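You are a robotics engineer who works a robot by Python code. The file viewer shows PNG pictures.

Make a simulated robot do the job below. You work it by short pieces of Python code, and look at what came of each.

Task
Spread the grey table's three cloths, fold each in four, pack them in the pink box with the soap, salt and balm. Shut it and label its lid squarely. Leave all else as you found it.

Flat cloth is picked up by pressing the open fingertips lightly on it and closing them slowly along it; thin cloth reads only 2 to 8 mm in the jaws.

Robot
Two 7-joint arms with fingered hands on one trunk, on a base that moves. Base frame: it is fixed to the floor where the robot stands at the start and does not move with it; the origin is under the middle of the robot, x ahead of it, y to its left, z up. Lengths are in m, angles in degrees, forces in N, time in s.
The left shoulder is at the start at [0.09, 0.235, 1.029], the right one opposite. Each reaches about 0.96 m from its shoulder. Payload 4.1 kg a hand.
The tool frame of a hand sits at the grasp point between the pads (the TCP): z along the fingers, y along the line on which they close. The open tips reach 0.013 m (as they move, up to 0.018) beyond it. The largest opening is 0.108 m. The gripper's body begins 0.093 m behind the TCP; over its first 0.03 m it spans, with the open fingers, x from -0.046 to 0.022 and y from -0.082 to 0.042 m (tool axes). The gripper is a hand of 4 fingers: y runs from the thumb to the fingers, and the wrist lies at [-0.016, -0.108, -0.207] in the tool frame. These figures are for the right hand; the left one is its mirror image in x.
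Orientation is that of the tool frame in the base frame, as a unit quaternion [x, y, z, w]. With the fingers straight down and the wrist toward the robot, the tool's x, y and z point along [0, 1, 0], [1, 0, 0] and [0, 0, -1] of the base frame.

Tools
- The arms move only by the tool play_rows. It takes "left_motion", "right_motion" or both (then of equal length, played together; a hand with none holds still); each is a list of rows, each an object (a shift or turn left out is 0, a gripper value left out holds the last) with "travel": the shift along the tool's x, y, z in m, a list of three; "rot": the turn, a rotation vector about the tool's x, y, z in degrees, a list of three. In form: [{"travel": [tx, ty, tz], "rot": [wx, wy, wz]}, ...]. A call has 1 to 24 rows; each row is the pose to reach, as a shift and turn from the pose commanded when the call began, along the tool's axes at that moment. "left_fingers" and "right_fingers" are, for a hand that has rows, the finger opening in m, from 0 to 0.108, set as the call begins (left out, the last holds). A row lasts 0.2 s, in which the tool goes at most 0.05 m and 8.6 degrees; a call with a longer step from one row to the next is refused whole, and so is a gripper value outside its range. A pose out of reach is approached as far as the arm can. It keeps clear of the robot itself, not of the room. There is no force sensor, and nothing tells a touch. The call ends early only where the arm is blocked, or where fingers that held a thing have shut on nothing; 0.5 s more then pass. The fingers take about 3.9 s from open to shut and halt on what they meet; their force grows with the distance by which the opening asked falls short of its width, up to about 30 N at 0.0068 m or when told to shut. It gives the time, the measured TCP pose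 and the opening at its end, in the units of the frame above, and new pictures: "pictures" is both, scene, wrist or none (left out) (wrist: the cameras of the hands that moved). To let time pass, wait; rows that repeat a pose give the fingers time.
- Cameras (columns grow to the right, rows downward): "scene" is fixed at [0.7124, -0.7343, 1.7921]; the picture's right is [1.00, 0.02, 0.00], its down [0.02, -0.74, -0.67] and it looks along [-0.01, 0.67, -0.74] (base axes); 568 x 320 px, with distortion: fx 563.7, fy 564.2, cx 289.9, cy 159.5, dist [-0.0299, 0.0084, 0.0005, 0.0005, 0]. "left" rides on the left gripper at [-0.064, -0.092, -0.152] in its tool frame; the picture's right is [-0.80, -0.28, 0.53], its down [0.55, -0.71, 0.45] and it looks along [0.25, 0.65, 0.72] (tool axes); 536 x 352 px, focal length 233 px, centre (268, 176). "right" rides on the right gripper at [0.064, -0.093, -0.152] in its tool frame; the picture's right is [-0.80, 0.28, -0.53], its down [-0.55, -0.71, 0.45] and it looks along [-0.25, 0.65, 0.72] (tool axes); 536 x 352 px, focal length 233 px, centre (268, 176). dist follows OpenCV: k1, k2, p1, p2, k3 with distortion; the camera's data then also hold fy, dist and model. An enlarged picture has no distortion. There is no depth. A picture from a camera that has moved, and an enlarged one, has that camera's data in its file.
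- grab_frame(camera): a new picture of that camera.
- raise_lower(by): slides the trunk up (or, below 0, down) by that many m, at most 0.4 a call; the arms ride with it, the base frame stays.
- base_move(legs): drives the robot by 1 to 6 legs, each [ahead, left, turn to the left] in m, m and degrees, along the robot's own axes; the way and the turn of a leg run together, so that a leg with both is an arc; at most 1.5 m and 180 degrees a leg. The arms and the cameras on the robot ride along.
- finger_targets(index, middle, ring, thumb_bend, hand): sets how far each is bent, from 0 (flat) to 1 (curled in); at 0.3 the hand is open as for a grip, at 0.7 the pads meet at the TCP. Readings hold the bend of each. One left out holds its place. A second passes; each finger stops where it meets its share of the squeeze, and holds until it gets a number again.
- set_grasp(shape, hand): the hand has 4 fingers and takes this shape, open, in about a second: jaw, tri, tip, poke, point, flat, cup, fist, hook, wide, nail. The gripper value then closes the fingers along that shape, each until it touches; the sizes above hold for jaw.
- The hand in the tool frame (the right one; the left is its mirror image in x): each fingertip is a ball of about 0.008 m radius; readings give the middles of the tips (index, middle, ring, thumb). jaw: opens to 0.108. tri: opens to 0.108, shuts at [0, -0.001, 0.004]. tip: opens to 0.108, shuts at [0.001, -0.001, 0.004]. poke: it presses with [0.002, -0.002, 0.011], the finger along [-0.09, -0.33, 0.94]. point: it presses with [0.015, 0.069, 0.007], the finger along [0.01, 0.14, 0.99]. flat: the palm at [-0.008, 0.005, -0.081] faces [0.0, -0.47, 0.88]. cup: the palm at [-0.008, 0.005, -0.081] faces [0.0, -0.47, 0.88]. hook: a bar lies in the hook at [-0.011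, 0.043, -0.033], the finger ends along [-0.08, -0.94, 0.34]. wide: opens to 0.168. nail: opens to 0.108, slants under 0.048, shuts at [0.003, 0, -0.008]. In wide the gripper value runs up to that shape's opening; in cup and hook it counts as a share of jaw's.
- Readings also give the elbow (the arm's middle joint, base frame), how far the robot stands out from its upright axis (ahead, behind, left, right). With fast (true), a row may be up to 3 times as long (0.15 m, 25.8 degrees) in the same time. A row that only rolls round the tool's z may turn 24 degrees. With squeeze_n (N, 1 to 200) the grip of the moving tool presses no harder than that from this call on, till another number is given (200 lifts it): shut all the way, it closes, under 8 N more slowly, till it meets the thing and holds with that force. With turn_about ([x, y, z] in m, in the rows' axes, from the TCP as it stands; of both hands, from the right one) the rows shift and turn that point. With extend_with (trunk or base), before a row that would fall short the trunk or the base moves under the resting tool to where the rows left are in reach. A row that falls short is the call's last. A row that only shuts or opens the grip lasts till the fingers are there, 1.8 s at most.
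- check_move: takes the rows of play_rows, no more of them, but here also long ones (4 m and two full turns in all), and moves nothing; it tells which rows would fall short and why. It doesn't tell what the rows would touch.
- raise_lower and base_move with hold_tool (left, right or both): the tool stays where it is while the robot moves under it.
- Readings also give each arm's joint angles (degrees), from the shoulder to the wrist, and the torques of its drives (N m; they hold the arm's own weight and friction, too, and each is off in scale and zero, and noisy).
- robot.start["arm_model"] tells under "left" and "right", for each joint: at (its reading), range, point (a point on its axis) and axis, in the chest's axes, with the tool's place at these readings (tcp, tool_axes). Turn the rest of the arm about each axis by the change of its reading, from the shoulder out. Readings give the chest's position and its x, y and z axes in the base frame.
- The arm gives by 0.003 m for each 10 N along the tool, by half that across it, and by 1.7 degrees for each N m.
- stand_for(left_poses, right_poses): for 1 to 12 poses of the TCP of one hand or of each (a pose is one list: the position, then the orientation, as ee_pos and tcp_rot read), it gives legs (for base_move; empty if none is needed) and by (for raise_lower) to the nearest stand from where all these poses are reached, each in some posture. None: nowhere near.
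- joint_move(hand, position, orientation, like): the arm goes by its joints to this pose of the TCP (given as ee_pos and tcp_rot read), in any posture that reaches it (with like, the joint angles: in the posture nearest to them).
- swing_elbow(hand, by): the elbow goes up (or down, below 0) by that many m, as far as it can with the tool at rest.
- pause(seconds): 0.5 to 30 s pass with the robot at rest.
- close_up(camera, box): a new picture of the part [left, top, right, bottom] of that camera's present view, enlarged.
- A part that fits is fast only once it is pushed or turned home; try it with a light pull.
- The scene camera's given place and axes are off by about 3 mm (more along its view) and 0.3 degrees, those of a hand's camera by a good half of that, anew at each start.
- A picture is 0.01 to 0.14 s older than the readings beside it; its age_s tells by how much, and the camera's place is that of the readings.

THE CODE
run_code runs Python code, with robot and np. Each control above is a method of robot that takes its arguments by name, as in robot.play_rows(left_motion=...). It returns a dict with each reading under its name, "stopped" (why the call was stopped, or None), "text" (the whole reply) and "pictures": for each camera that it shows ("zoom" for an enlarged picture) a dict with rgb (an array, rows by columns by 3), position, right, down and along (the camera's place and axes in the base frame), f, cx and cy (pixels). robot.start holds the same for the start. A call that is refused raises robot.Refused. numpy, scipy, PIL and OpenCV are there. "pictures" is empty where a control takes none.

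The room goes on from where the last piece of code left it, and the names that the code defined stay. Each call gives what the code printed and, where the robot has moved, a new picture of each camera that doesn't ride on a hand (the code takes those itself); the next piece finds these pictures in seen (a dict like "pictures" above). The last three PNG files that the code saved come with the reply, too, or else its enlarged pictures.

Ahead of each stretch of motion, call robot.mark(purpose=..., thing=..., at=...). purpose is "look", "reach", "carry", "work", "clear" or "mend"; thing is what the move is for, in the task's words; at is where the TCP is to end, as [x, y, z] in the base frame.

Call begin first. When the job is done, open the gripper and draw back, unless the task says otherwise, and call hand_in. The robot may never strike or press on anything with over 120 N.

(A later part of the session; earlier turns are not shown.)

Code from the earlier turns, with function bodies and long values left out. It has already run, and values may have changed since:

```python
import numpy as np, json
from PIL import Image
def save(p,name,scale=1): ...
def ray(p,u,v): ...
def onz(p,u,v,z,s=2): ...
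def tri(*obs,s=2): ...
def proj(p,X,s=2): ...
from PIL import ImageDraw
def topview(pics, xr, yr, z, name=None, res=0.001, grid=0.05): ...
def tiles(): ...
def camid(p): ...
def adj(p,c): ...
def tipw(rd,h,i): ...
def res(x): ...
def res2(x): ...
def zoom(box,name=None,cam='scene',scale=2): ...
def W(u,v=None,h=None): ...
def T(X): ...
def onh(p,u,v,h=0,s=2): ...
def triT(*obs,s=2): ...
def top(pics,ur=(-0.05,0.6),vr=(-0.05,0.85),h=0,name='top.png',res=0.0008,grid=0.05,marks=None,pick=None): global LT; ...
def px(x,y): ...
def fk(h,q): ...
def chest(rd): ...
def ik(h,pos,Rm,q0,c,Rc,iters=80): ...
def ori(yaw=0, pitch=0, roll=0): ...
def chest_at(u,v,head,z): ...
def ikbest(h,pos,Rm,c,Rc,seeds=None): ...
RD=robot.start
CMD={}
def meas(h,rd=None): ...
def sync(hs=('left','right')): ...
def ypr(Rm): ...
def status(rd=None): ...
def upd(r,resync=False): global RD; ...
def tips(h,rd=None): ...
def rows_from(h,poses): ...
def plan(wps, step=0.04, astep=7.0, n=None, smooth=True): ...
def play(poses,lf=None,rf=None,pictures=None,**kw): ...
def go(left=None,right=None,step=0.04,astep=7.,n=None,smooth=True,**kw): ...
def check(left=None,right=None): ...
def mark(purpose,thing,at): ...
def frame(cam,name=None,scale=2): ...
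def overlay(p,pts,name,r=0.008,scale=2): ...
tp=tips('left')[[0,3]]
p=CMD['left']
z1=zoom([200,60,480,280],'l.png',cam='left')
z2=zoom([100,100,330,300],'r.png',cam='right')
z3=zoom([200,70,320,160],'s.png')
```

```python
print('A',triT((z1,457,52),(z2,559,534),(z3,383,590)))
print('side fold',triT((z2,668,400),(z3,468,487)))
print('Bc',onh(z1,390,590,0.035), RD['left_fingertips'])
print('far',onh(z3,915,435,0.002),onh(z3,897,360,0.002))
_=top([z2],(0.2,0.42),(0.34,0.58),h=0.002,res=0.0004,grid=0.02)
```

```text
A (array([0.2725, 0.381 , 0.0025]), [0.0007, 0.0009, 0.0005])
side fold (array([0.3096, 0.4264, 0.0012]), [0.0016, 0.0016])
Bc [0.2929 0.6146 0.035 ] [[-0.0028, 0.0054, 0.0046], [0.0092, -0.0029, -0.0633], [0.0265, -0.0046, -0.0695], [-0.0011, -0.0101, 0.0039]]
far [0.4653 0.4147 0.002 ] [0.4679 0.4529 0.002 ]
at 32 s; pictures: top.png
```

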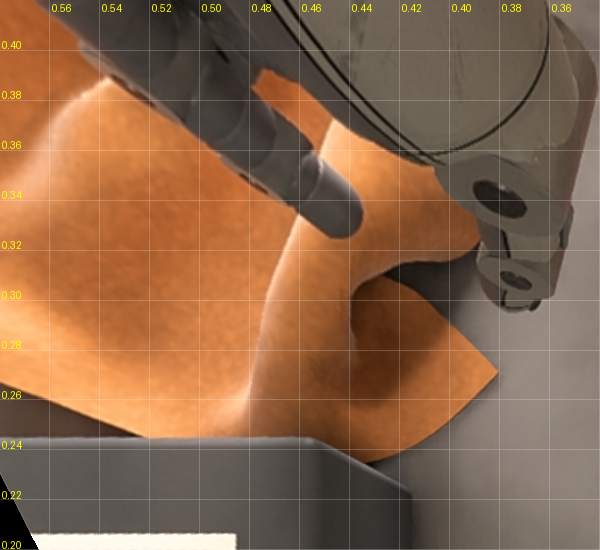

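```python
mark('reach','orange cloth',(0.272,0.408,0.010))
go(right=[((0.270,0.390,0.04),(82,-2,0)),((0.272,0.402,0.02),(85,-2.4,0)),((0.272,0.408,0.016),(85,-2.4,0))],step=[0.02,0.012,0.006],rf=0.025)
print(RD['right_fingertips']); print(tips('right'))
z0=zoom([186,150,316,270],'r0.png',cam='right')
go(right=[((0.272,0.408,0.0105),(85,-2.4,0))],n=2)
status(); print(RD['right_fingertips']); print(tips('right'))
z2=zoom([186,150,316,270],'r.png',cam='right'); z3=zoom([205,105,285,160],'s.png')
```

```text
[[-0.0002, 0.0198, 0.0039], [-0.0094, -0.0039, -0.0509], [-0.0273, -0.0077, -0.0594], [-0.0004, -0.0213, 0.0029]]
[[0.2736 0.4288 0.0111]
 [0.2813 0.4067 0.0668]
 [0.2989 0.4018 0.0753]
 [0.2704 0.3879 0.0138]]
t 34.4 stopped None
  left T [0.3034 0.6013 0.0515] ypr [-67.9   0.4   0.1] err [-0.0016  0.0013  0.0015] w 0.0 tip q [43.3, 53.0, -45.7, 82.1, 93.2, -58.2, -46.5]
  right T [0.272  0.4106 0.0139] ypr [85.3 -1.9  0.2] err [0.     0.0026 0.0034] w 0.0252 tip q [64.9, 15.7, -74.9, 69.8, 82.7, -46.3, -26.1]
[[-0.0003, 0.0186, 0.0044], [-0.0094, -0.0039, -0.0509], [-0.0273, -0.0077, -0.0594], [-0.0004, -0.0213, 0.0029]]
[[0.2738 0.429  0.0089]
 [0.2813 0.4077 0.0649]
 [0.2989 0.4027 0.0735]
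 [0.2706 0.3893 0.0117]]
at 34 s; pictures: scene, r0.png, r.png, s.png
```

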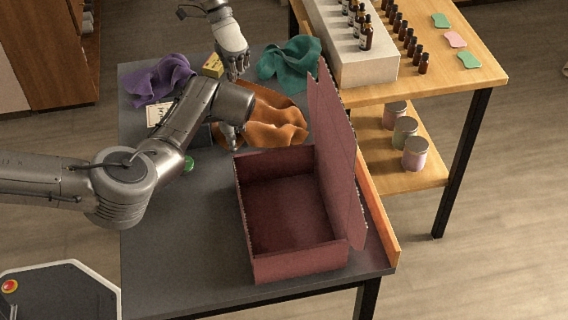

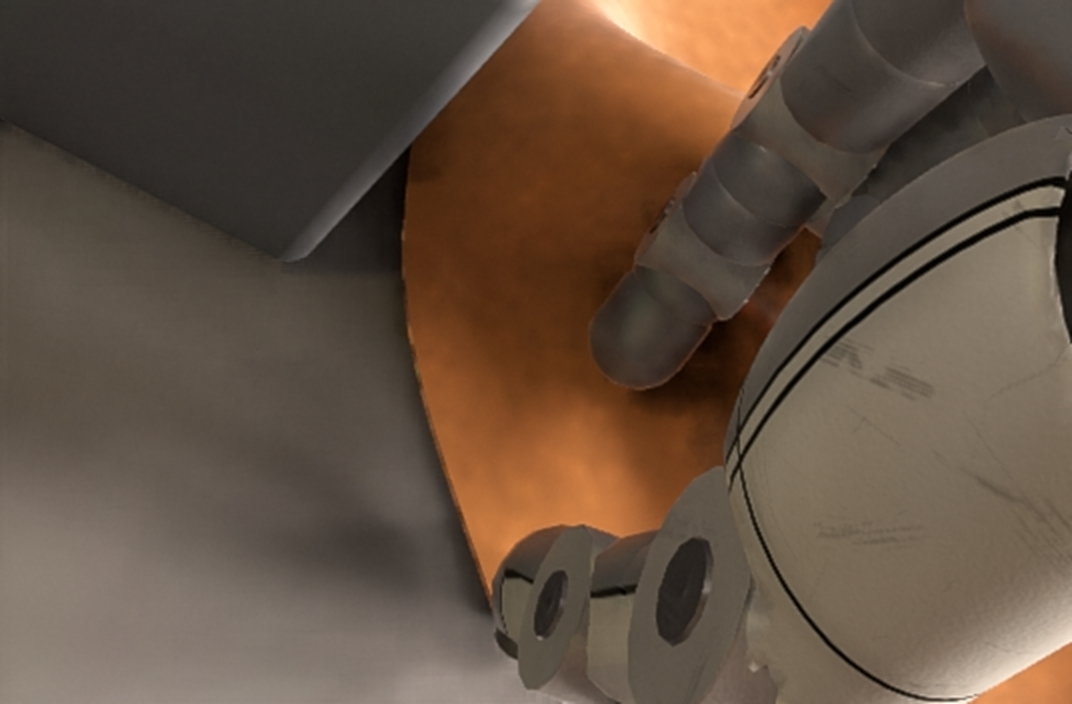

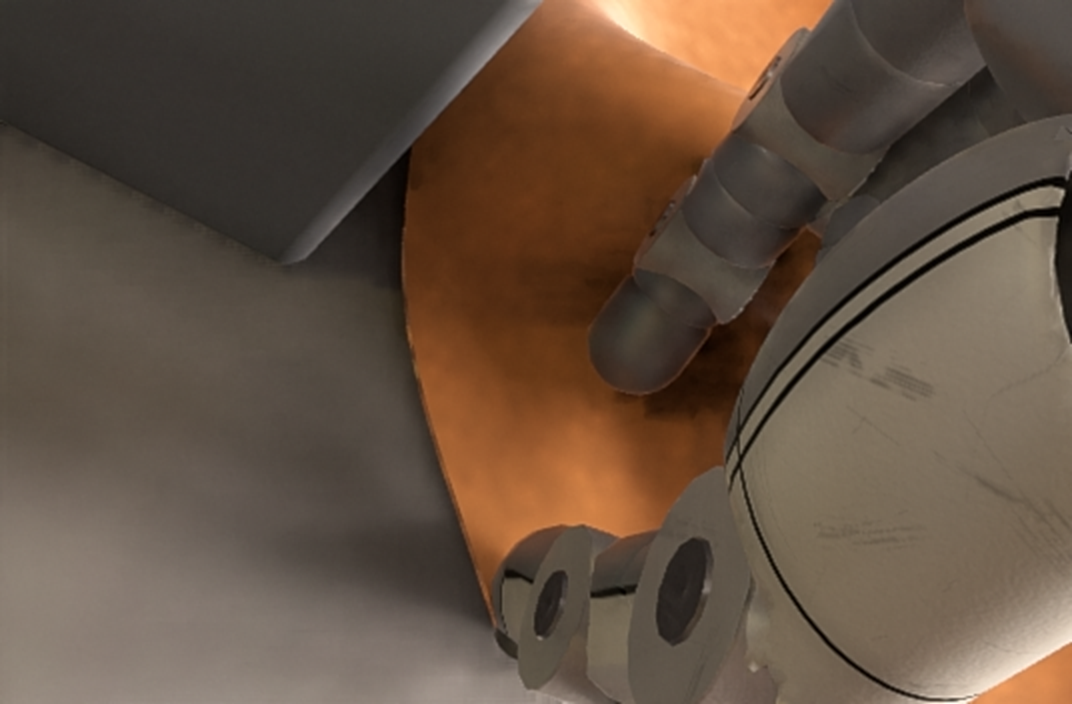

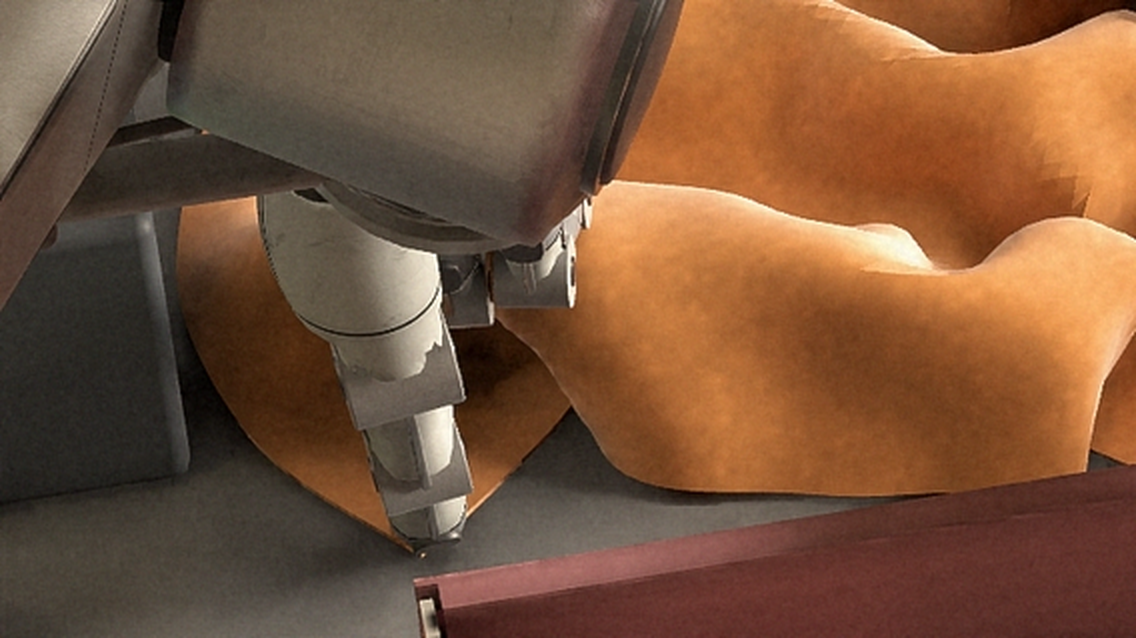

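```python
go(right=[((0.272,0.409,0.0112),(85,1.8,0))],n=1)
print(RD['right_fingertips']); print(tips('right'), T(meas('right')[0]))
z0=zoom([186,150,316,270],'r0.png',cam='right')
play({'right':[CMD['right']]*4},rf=0.0)
status(); print(RD['right_fingertips']); print(tips('right'))
z2=zoom([186,150,316,270],'r.png',cam='right'); z3=zoom([205,105,285,160],'s.png')
```

```text
[[-0.0003, 0.0201, 0.0049], [-0.0094, -0.0039, -0.0509], [-0.0273, -0.0077, -0.0594], [-0.0004, -0.0213, 0.0029]]
[[0.274  0.4302 0.01  ]
 [0.2811 0.4039 0.065 ]
 [0.2986 0.3984 0.0734]
 [0.2707 0.3889 0.0108]] [0.2721 0.4101 0.0143]
t 37.6 stopped None
  left T [0.3033 0.6007 0.0516] ypr [-68.    0.4   0.1] err [-0.0017  0.0007  0.0016] w 0.0 tip q [43.2, 53.1, -45.7, 82.2, 93.2, -58.2, -46.4]
  right T [0.2717 0.4108 0.0146] ypr [85.3  1.7  0.2] err [-0.0003  0.0018  0.0034] w 0.0 tip q [63.2, 16.9, -73.3, 71.1, 83.7, -44.2, -28.3]
[[0.002, 0.0039, 0.0039], [-0.0092, -0.0041, -0.0583], [-0.0274, -0.0075, -0.0668], [0.0015, -0.0056, 0.0033]]
[[0.2701 0.4149 0.0108]
 [0.2806 0.4042 0.0727]
 [0.2985 0.399  0.081 ]
 [0.2698 0.4054 0.0111]]
at 38 s; pictures: scene, r0.png, r.png, s.png
```

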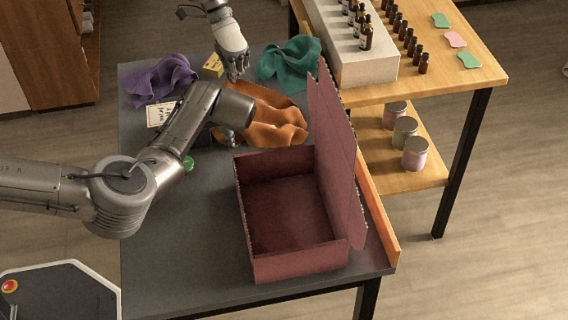

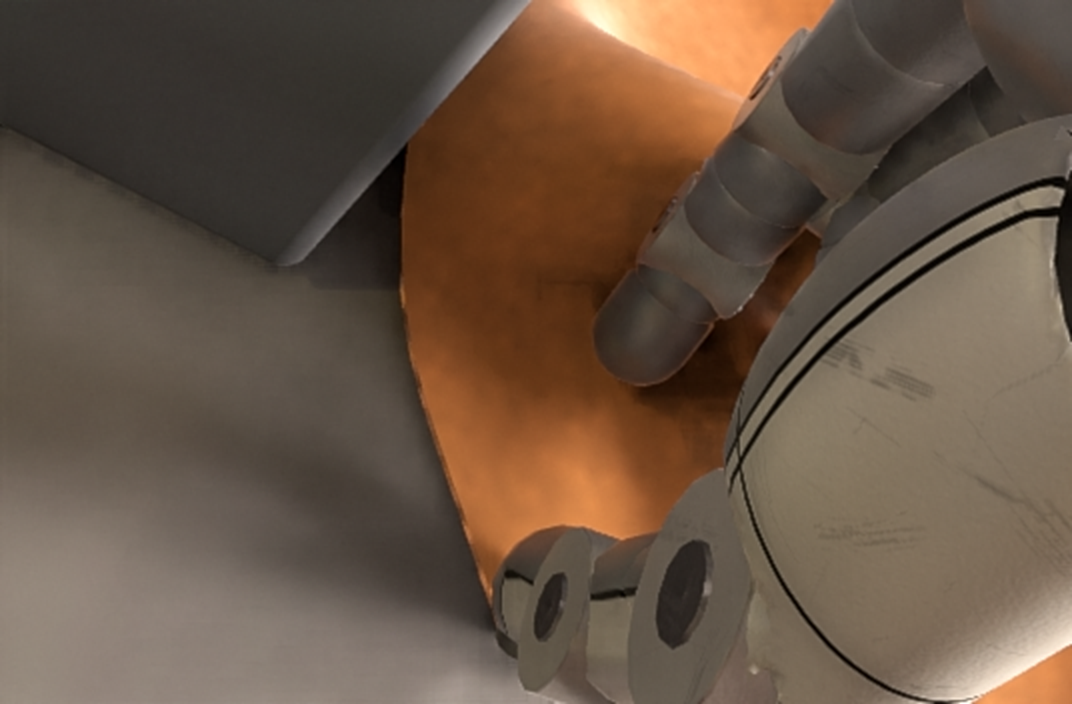

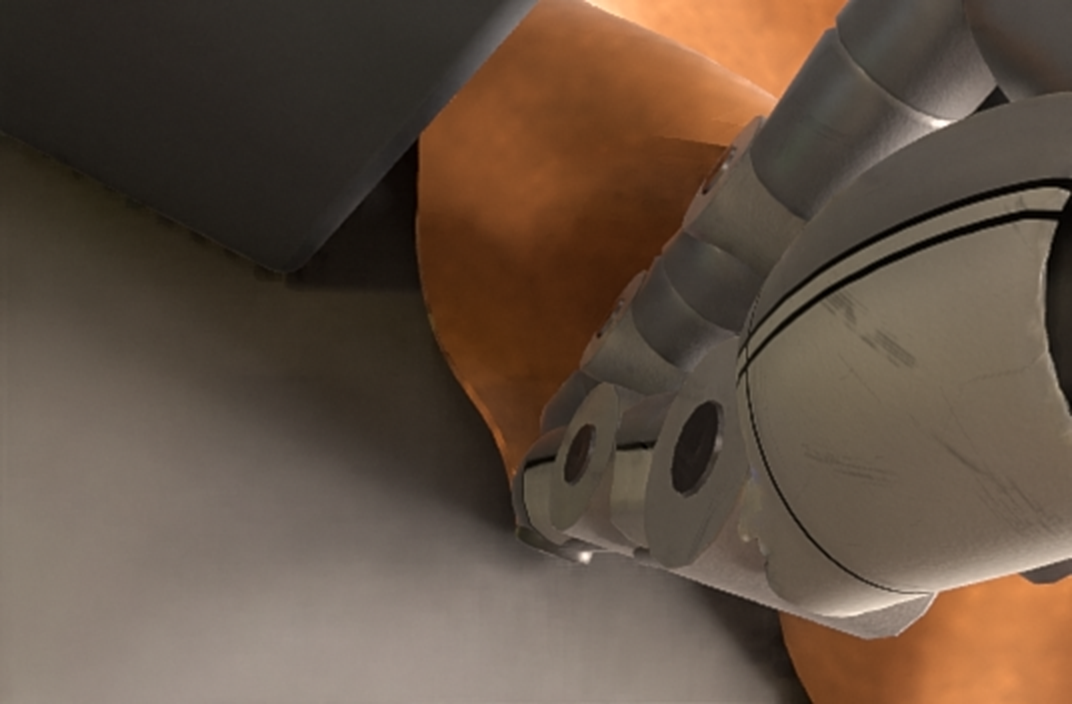

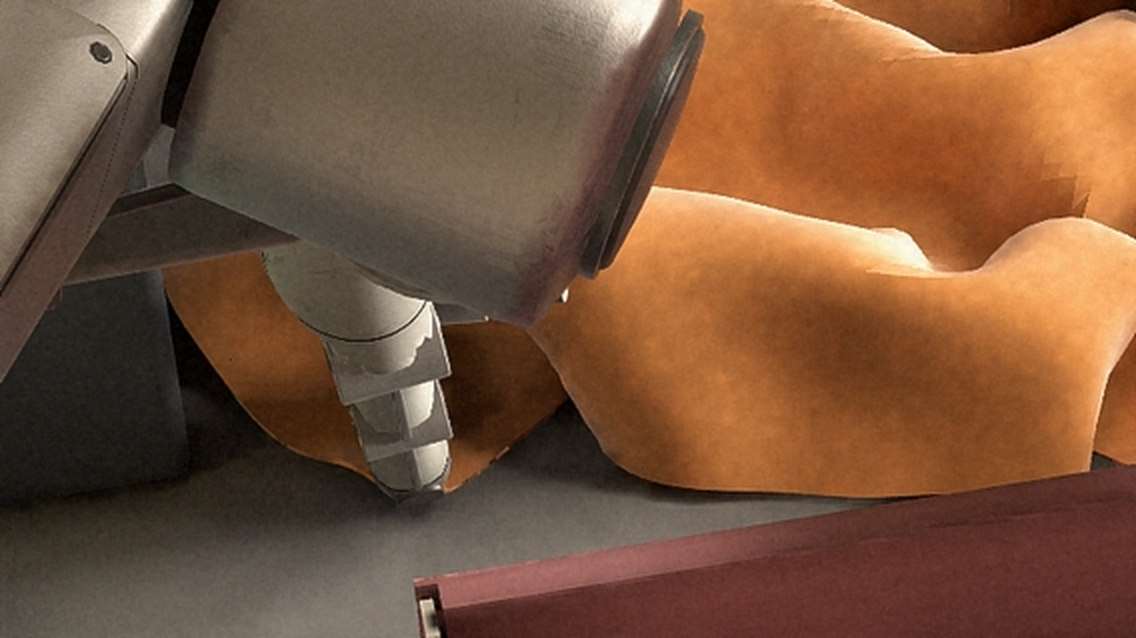

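```python
mark('work','orange cloth',(0.275,0.40,0.035))
go(right=[((0.275,0.402,0.035),(82,1.8,0))],step=0.008)
status(); print(RD['right_fingertips'])
z2=zoom([186,150,316,270],'r.png',cam='right'); z3=zoom([205,105,285,160],'s.png')
```

```text
t 39.7 stopped None
  left T [0.3035 0.6009 0.0513] ypr [-68.    0.4   0.1] err [-0.0015  0.0009  0.0013] w 0.0 tip q [43.2, 53.1, -45.7, 82.4, 93.1, -58.1, -46.3]
  right T [0.2745 0.4033 0.035 ] ypr [82.2  1.8  0.3] err [-0.0005  0.0013 -0.    ] w 0.0 tip q [63.6, 19.8, -73.1, 75.9, 80.2, -44.2, -21.0]
[[0.0035, 0.0048, 0.0044], [-0.009, -0.0038, -0.0612], [-0.0273, -0.0051, -0.0692], [0.0003, -0.0072, 0.0028]]
at 40 s; pictures: scene, r.png, s.png
```

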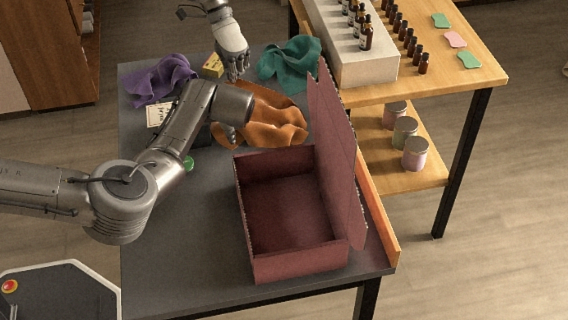

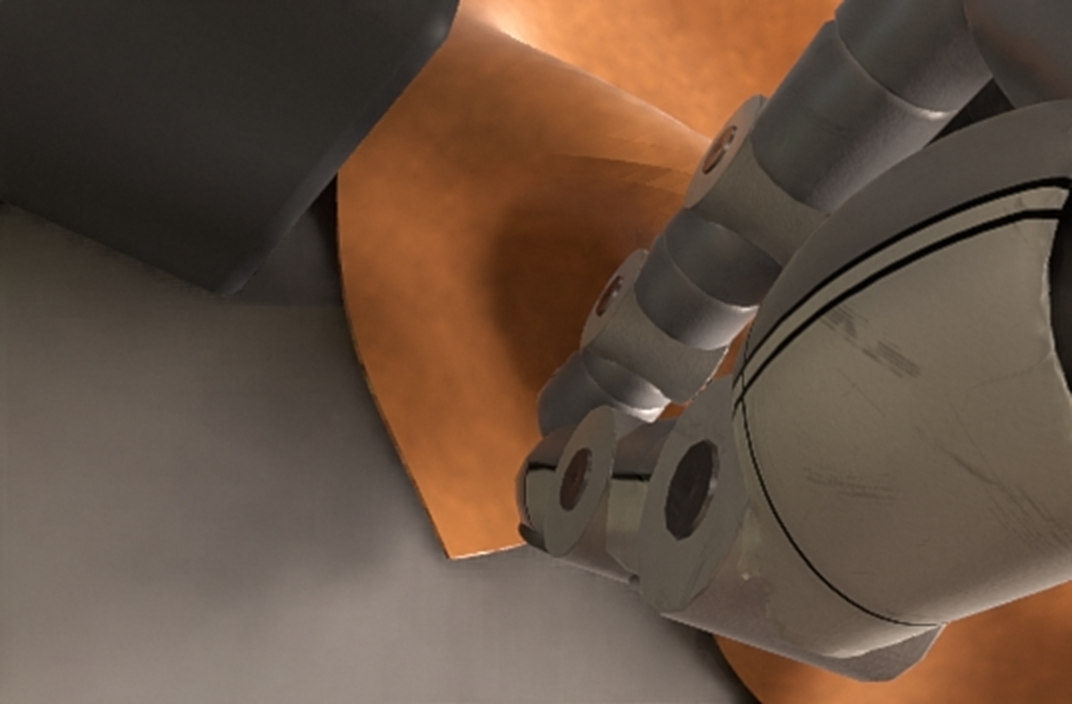

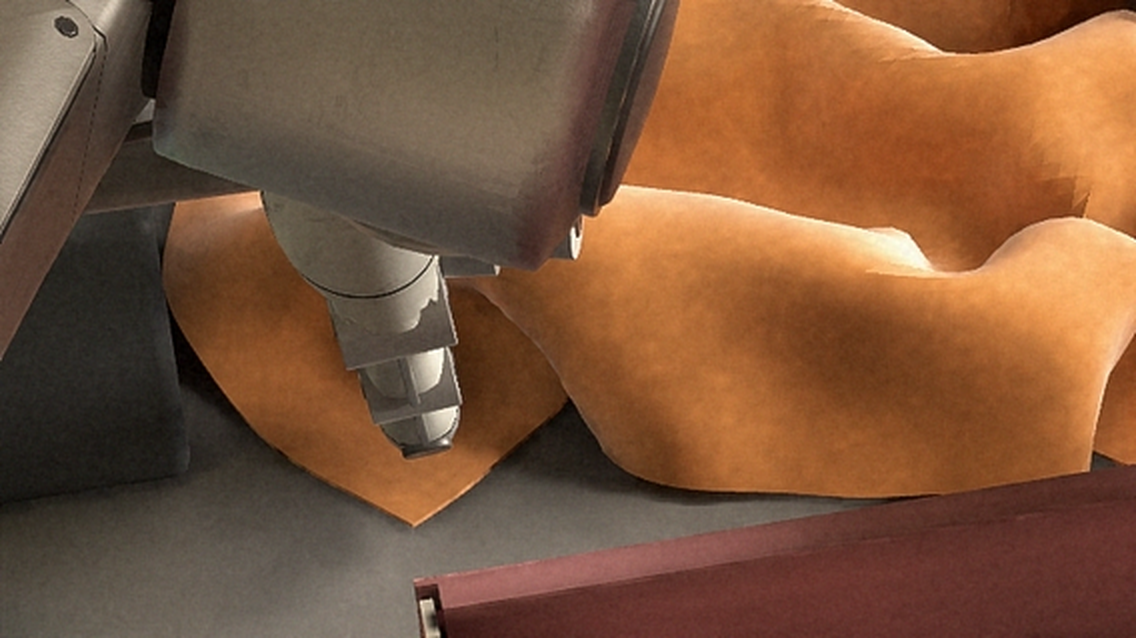

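```python
print('A',triT((z2,450,558),(z3,414,527)))
print('side',onh(z3,568,403,0.002),'near',onh(z3,262,440,0.002),onh(z3,175,315,0.004))
_=top([z2],(0.21,0.35),(0.36,0.50),h=0.002,res=0.00025,grid=0.02)
```

```text
A (array([0.2686, 0.3921, 0.002 ]), [0.0002, 0.0002])
side [0.3057 0.4208 0.002 ] near [0.2412 0.4242 0.002 ] [0.2278 0.4631 0.004 ]
at 40 s; pictures: top.png
```

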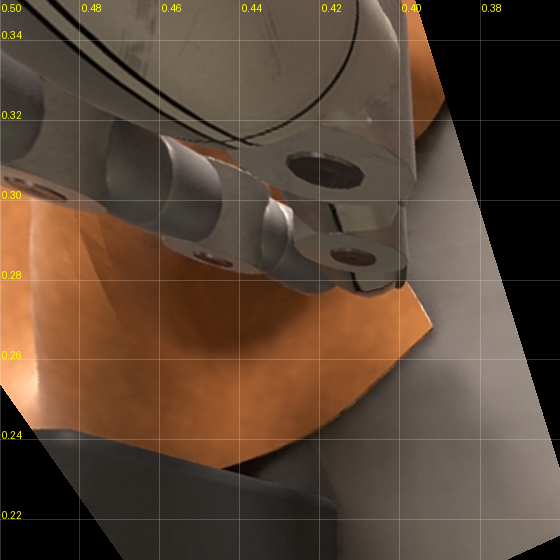

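```python
mark('mend','orange cloth',(0.267,0.425,0.0125))
go(right=[((0.268,0.408,0.032),(90,0.8,0))],n=6,rf=0.042)
go(right=[((0.267,0.421,0.02),(90,0.8,0)),((0.267,0.424,0.0125),(90,0.8,0))],step=[0.01,0.004])
def rep(h): print(h,'t',RD['t'],'w',RD[h+'_gripper_width'],'TCP',T(meas(h)[0]),'err',(T(meas(h)[0])-T(CMD[h][0])).round(4),'ypr',ypr(meas(h)[1]).round(1),'\n   tool tips',RD[h+'_fingertips'][0],RD[h+'_fingertips'][3],'tab',tips(h)[0],tips(h)[3])
rep('right')
z0=zoom([186,150,316,270],'r0.png',cam='right')
play({'right':[CMD['right']]*2},rf=0.02)
rep('right')
z2=zoom([186,150,316,270],'r.png',cam='right'); z3=zoom([205,105,285,160],'s.png')
```

```text
right t 42.8 w 0.0439 TCP [0.2666 0.4251 0.013 ] err [-0.0004  0.0011  0.0005] ypr [90.5  0.6  0.3] 
   tool tips [-0.0006, 0.0281, 0.0032] [-0.0019, -0.0286, 0.0031] tab [0.267  0.4532 0.0101] [0.2688 0.3965 0.0096]
right t 44.4 w 0.0133 TCP [0.2664 0.4249 0.0122] err [-0.0006  0.0009 -0.0003] ypr [90.5  0.6  0.3] 
   tool tips [0.0022, 0.0071, 0.0021] [0.0008, -0.0089, 0.0008] tab [0.2641 0.432  0.0102] [0.2657 0.416  0.0113]
at 44 s; pictures: scene, r0.png, r.png, s.png
```

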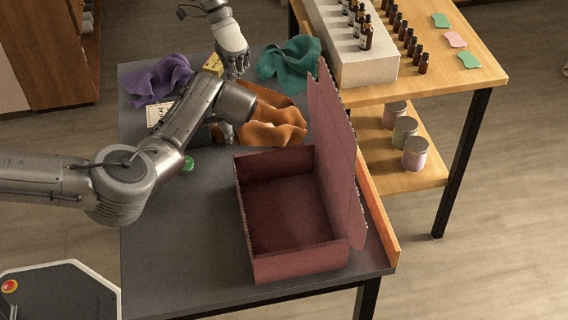

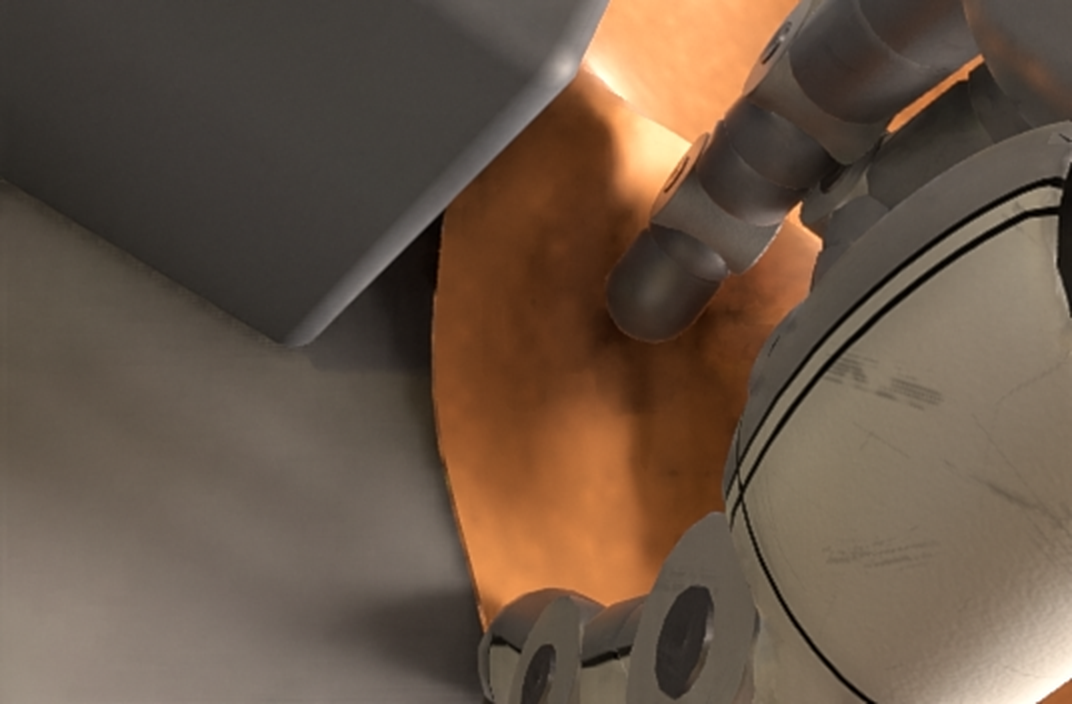

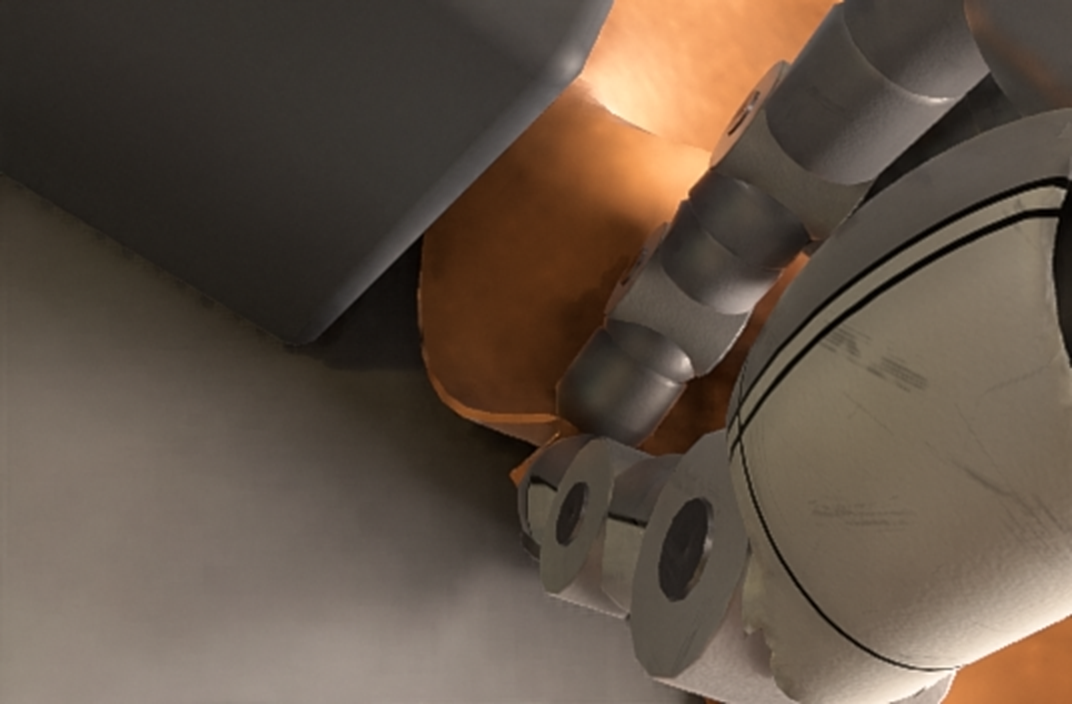

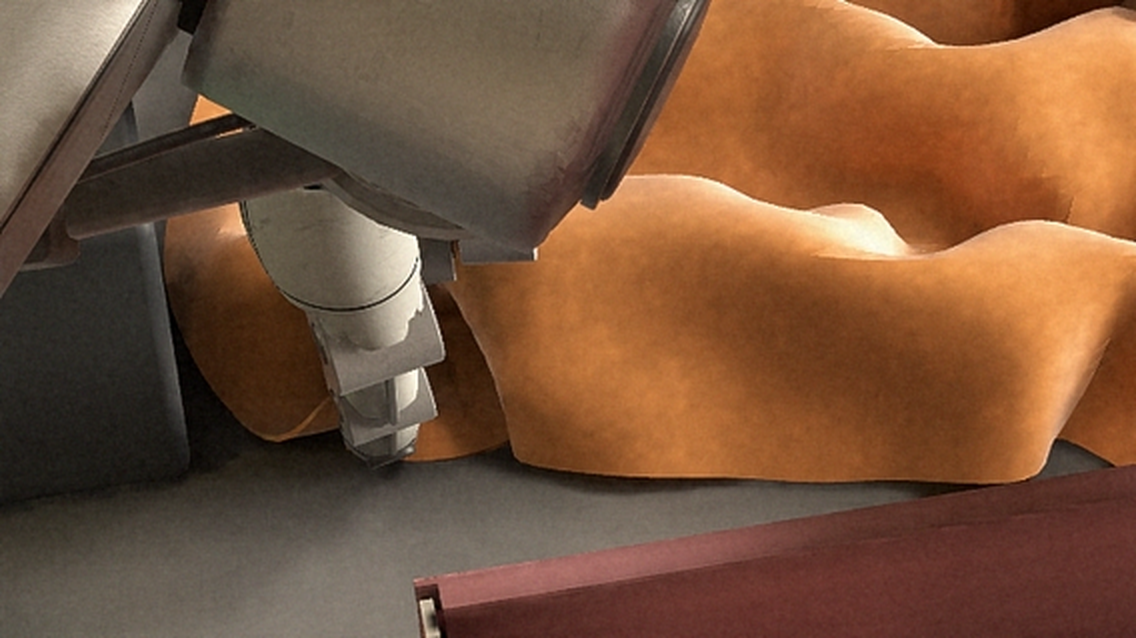

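```python
play({'right':[CMD['right']]*2},rf=0.0)
rep('right')
mark('work','orange cloth',(0.30,0.39,0.07))
go(right=[((0.272,0.42,0.035),(85,0,0)),((0.295,0.39,0.075),(65,0,0))],left=[((0.31,0.60,0.06),(-66,0,0)),((0.315,0.60,0.075),(-58,0,0))],step=[0.01,0.02])
rep('right'); rep('left')
z1=zoom([200,60,480,280],'l.png',cam='left'); z2=zoom([56,60,336,280],'r.png',cam='right'); z3=zoom([200,60,330,160],'s.png')
```

```text
right t 45.5 w 0.0044 TCP [0.2664 0.4249 0.0125] err [-0.0006  0.0009  0.    ] ypr [90.5  0.6  0.4] 
   tool tips [0.0026, 0.0061, 0.0038] [0.0009, -0.0079, 0.0026] tab [0.2637 0.431  0.0088] [0.2655 0.417  0.0098]
right t 47.3 w 0.0023 TCP [0.2949 0.391  0.0749] err [-0.0001  0.001  -0.0001] ypr [65.2 -0.2  0.1] 
   tool tips [0.0007, 0.0095, 0.0056] [0.0023, -0.0037, 0.0005] tab [0.2982 0.3999 0.0693] [0.2912 0.3886 0.0744]
left t 47.3 w 0.0 TCP [0.3136 0.6012 0.0765] err [-0.0014  0.0012  0.0015] ypr [-58.2   0.1  -0.1] 
   tool tips [-0.0028, 0.0054, 0.0046] [-0.0011, -0.0101, 0.0039] tab [0.314  0.5951 0.0719] [0.3073 0.6092 0.0726]
at 48 s; pictures: scene, l.png, r.png, s.png
```

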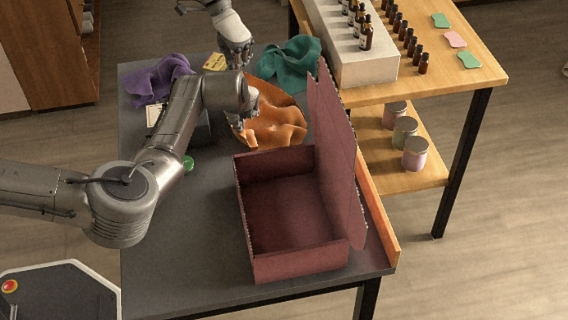

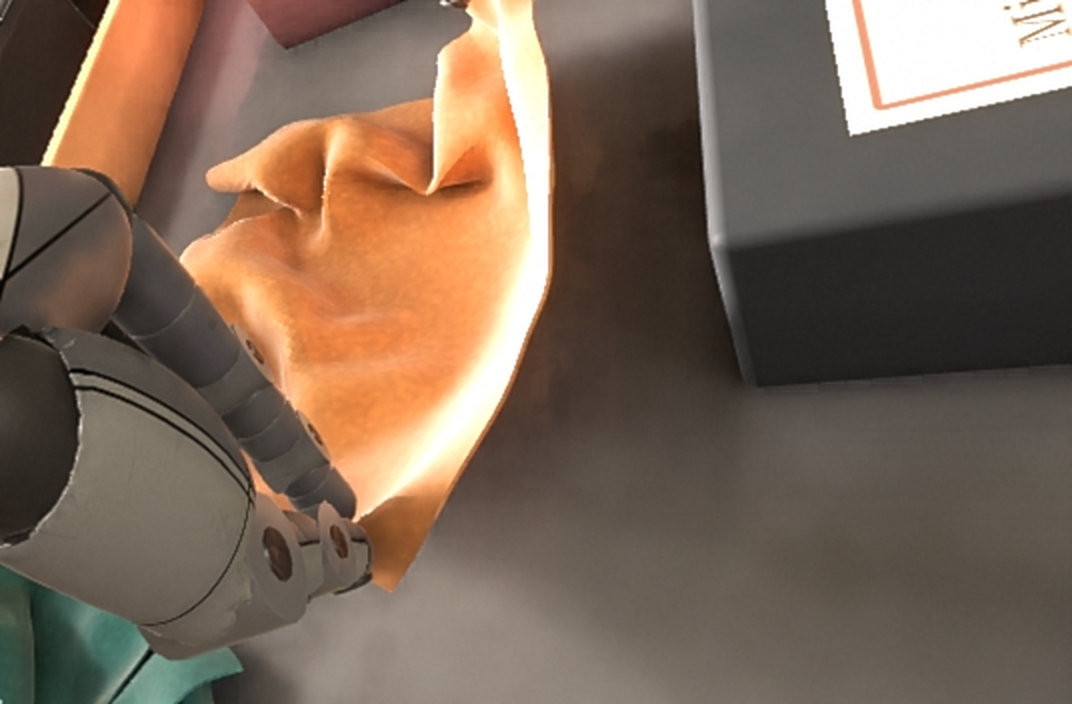

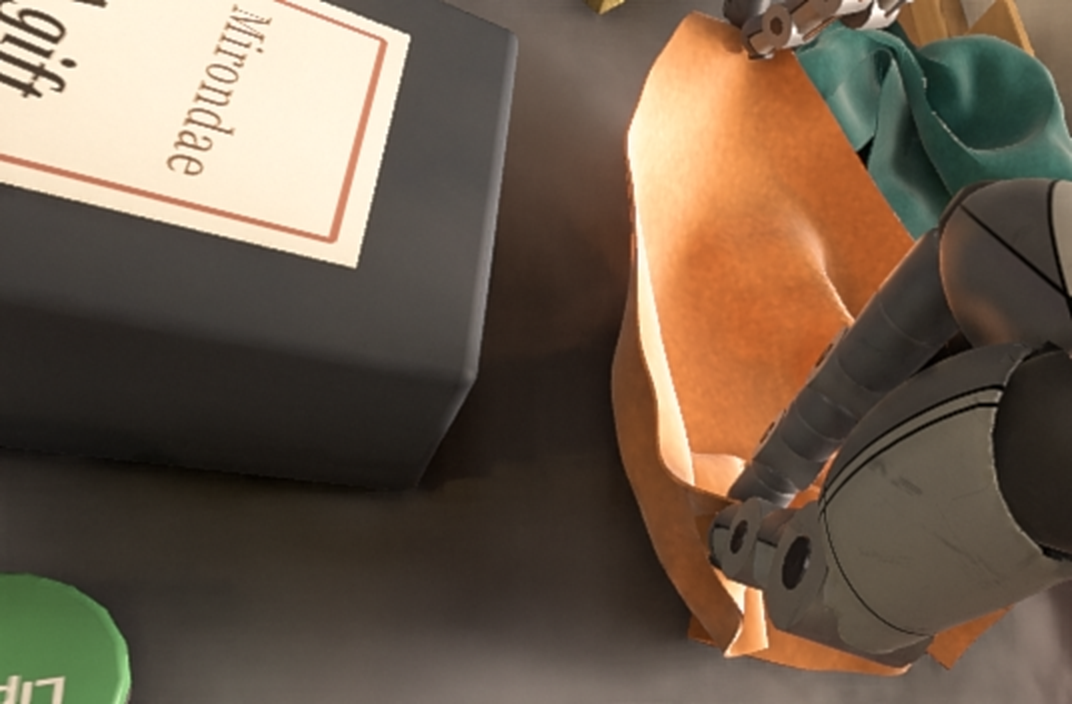

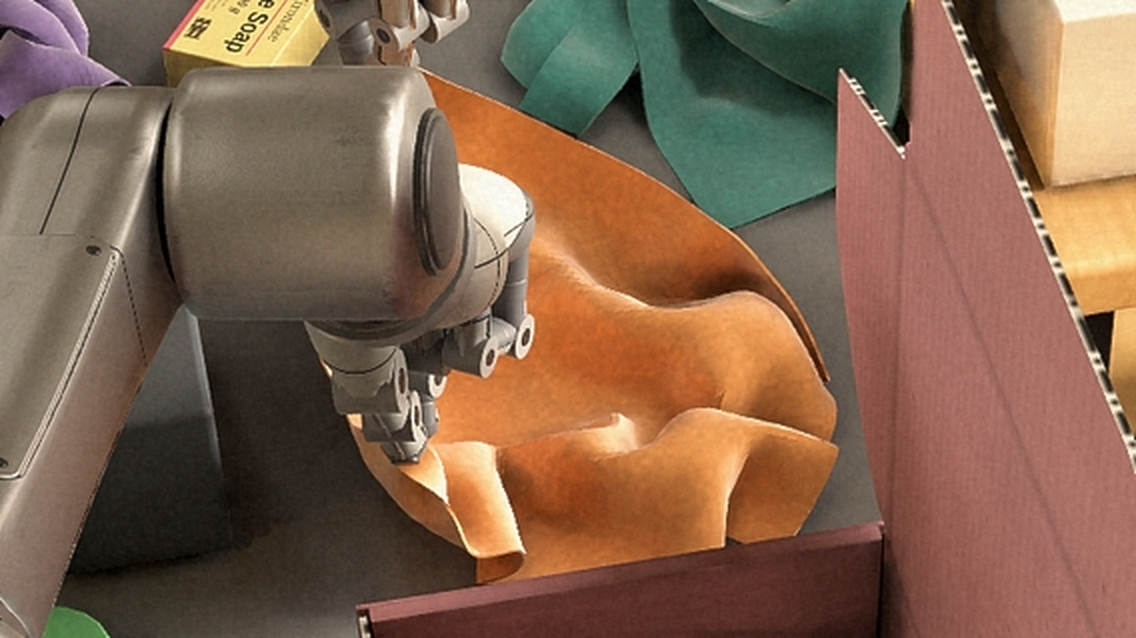

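```python
mark('work','orange cloth',(0.31,0.36,0.33))
go(right=[((0.32,0.38,0.2),(55,0,0)),((0.31,0.36,0.33),(50,0,0))],left=[((0.325,0.60,0.2),(-50,0,0)),((0.31,0.585,0.33),(-45,0,0))],step=0.03)
rep('right'); rep('left')
L3=frame('left','l.png'); R3=frame('right','r.png'); z3=zoom([170,0,350,160],'s.png')
```

```text
right t 51.0 w 0.0021 TCP [0.3096 0.3611 0.3296] err [-0.0004  0.0011 -0.0004] ypr [50.3 -0.   0.1] 
   tool tips [0.0014, 0.0113, 0.0046] [0.0023, -0.0037, 0.0005] tab [0.3157 0.3707 0.325 ] [0.3054 0.3598 0.3291]
left t 51.0 w 0.0 TCP [0.3075 0.5854 0.3318] err [-0.0025  0.0004  0.0018] ypr [-45.    0.2   0.1] 
   tool tips [-0.0028, 0.0054, 0.0046] [-0.0011, -0.0101, 0.0039] tab [0.3094 0.5796 0.3272] [0.2996 0.5918 0.3279]
at 52 s; pictures: scene, l.png, r.png, s.png
```

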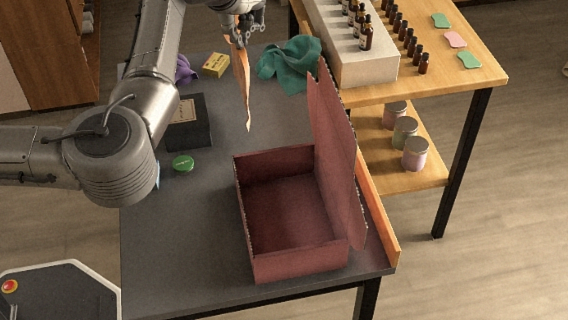

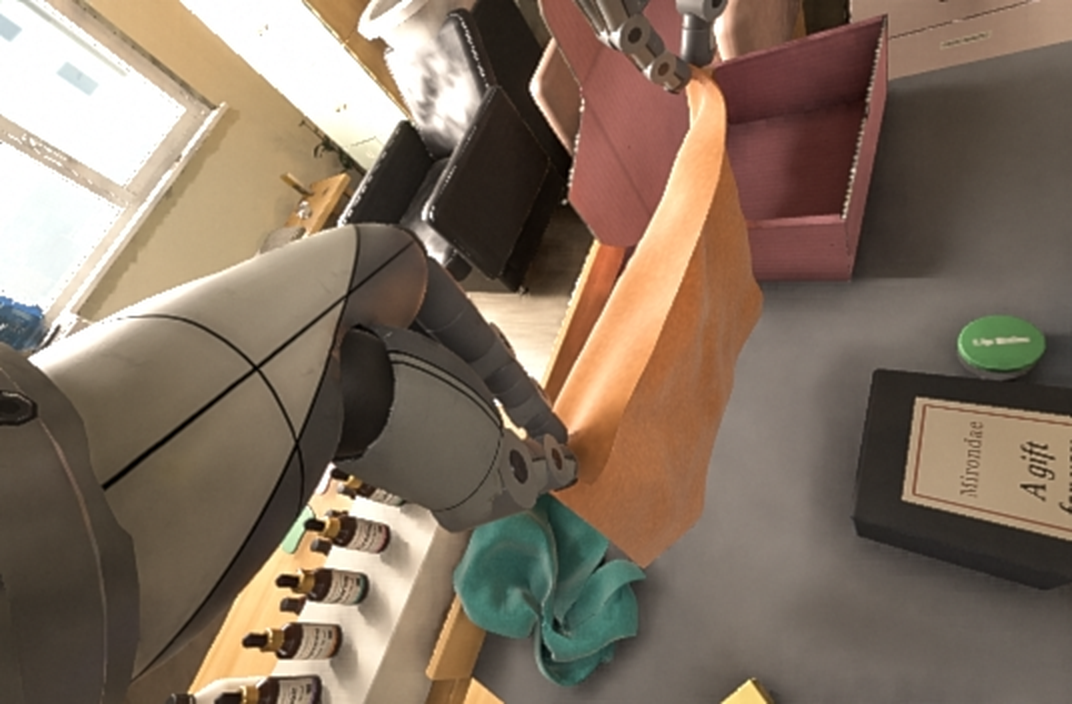

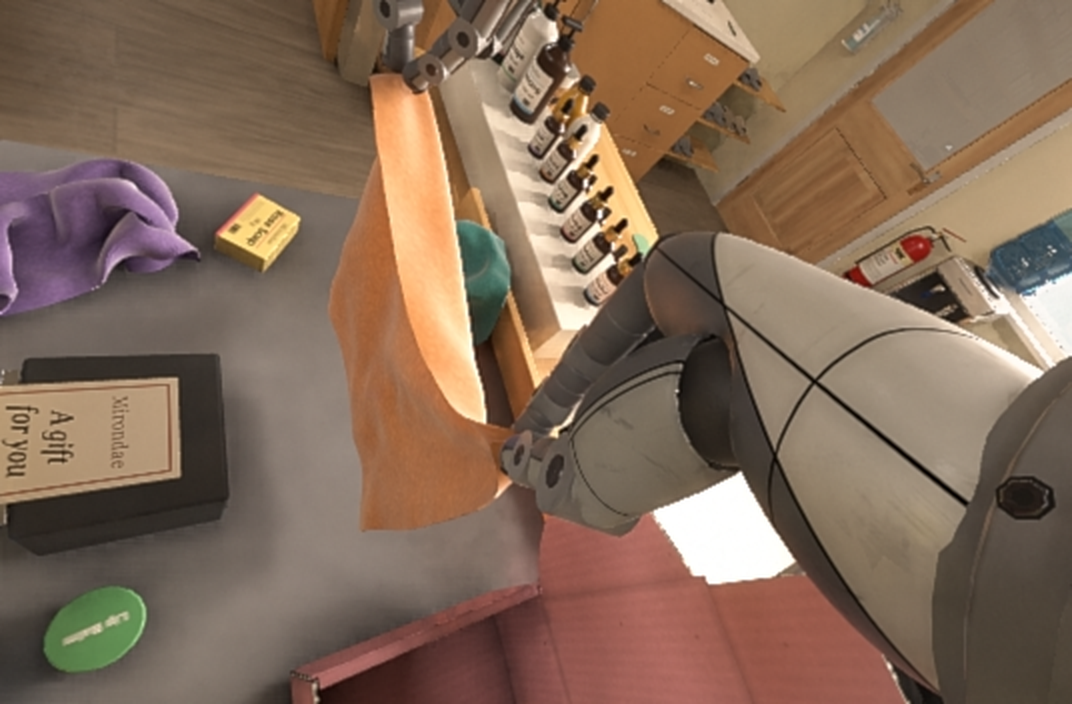

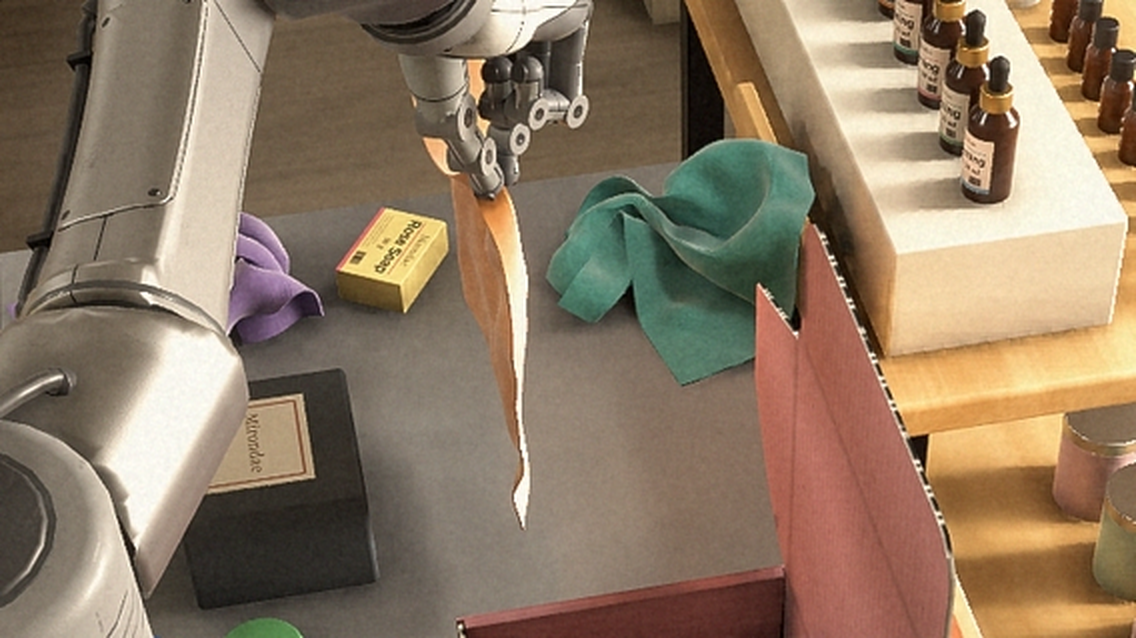

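```python
print('BR',triT((R3,362,529),(z3,523,529)),triT((L3,763,293),(z3,523,529)))
print('bottom mid',triT((L3,700,520),(R3,330,310)))
print('TL',triT((R3,372,76),(L3,560,500)))
o,d=ray(L3,645/2,566/2)
for t in (0.35,0.4,0.45,0.5): print(T(o+d*t))
lt3=zoom([210,235,340,350],'a.png',cam='left')
rp3=zoom([0,65,160,170],'b.png',cam='right')
st3=zoom([245,28,335,102],'c.png')
```

```text
BR (array([0.3113, 0.3722, 0.0735]), [0.0004, 0.0004]) (array([0.3133, 0.3588, 0.0881]), [0.0039, 0.0039])
bottom mid (array([0.3154, 0.5709, 0.0851]), [0.0044, 0.0044])
TL (array([0.3004, 0.6011, 0.3075]), [0.0067, 0.0067])
[0.3236 0.6176 0.1574]
[0.3418 0.6193 0.1109]
[0.36   0.6211 0.0644]
[0.3782 0.6228 0.0178]
at 52 s; pictures: a.png, b.png, c.png
```

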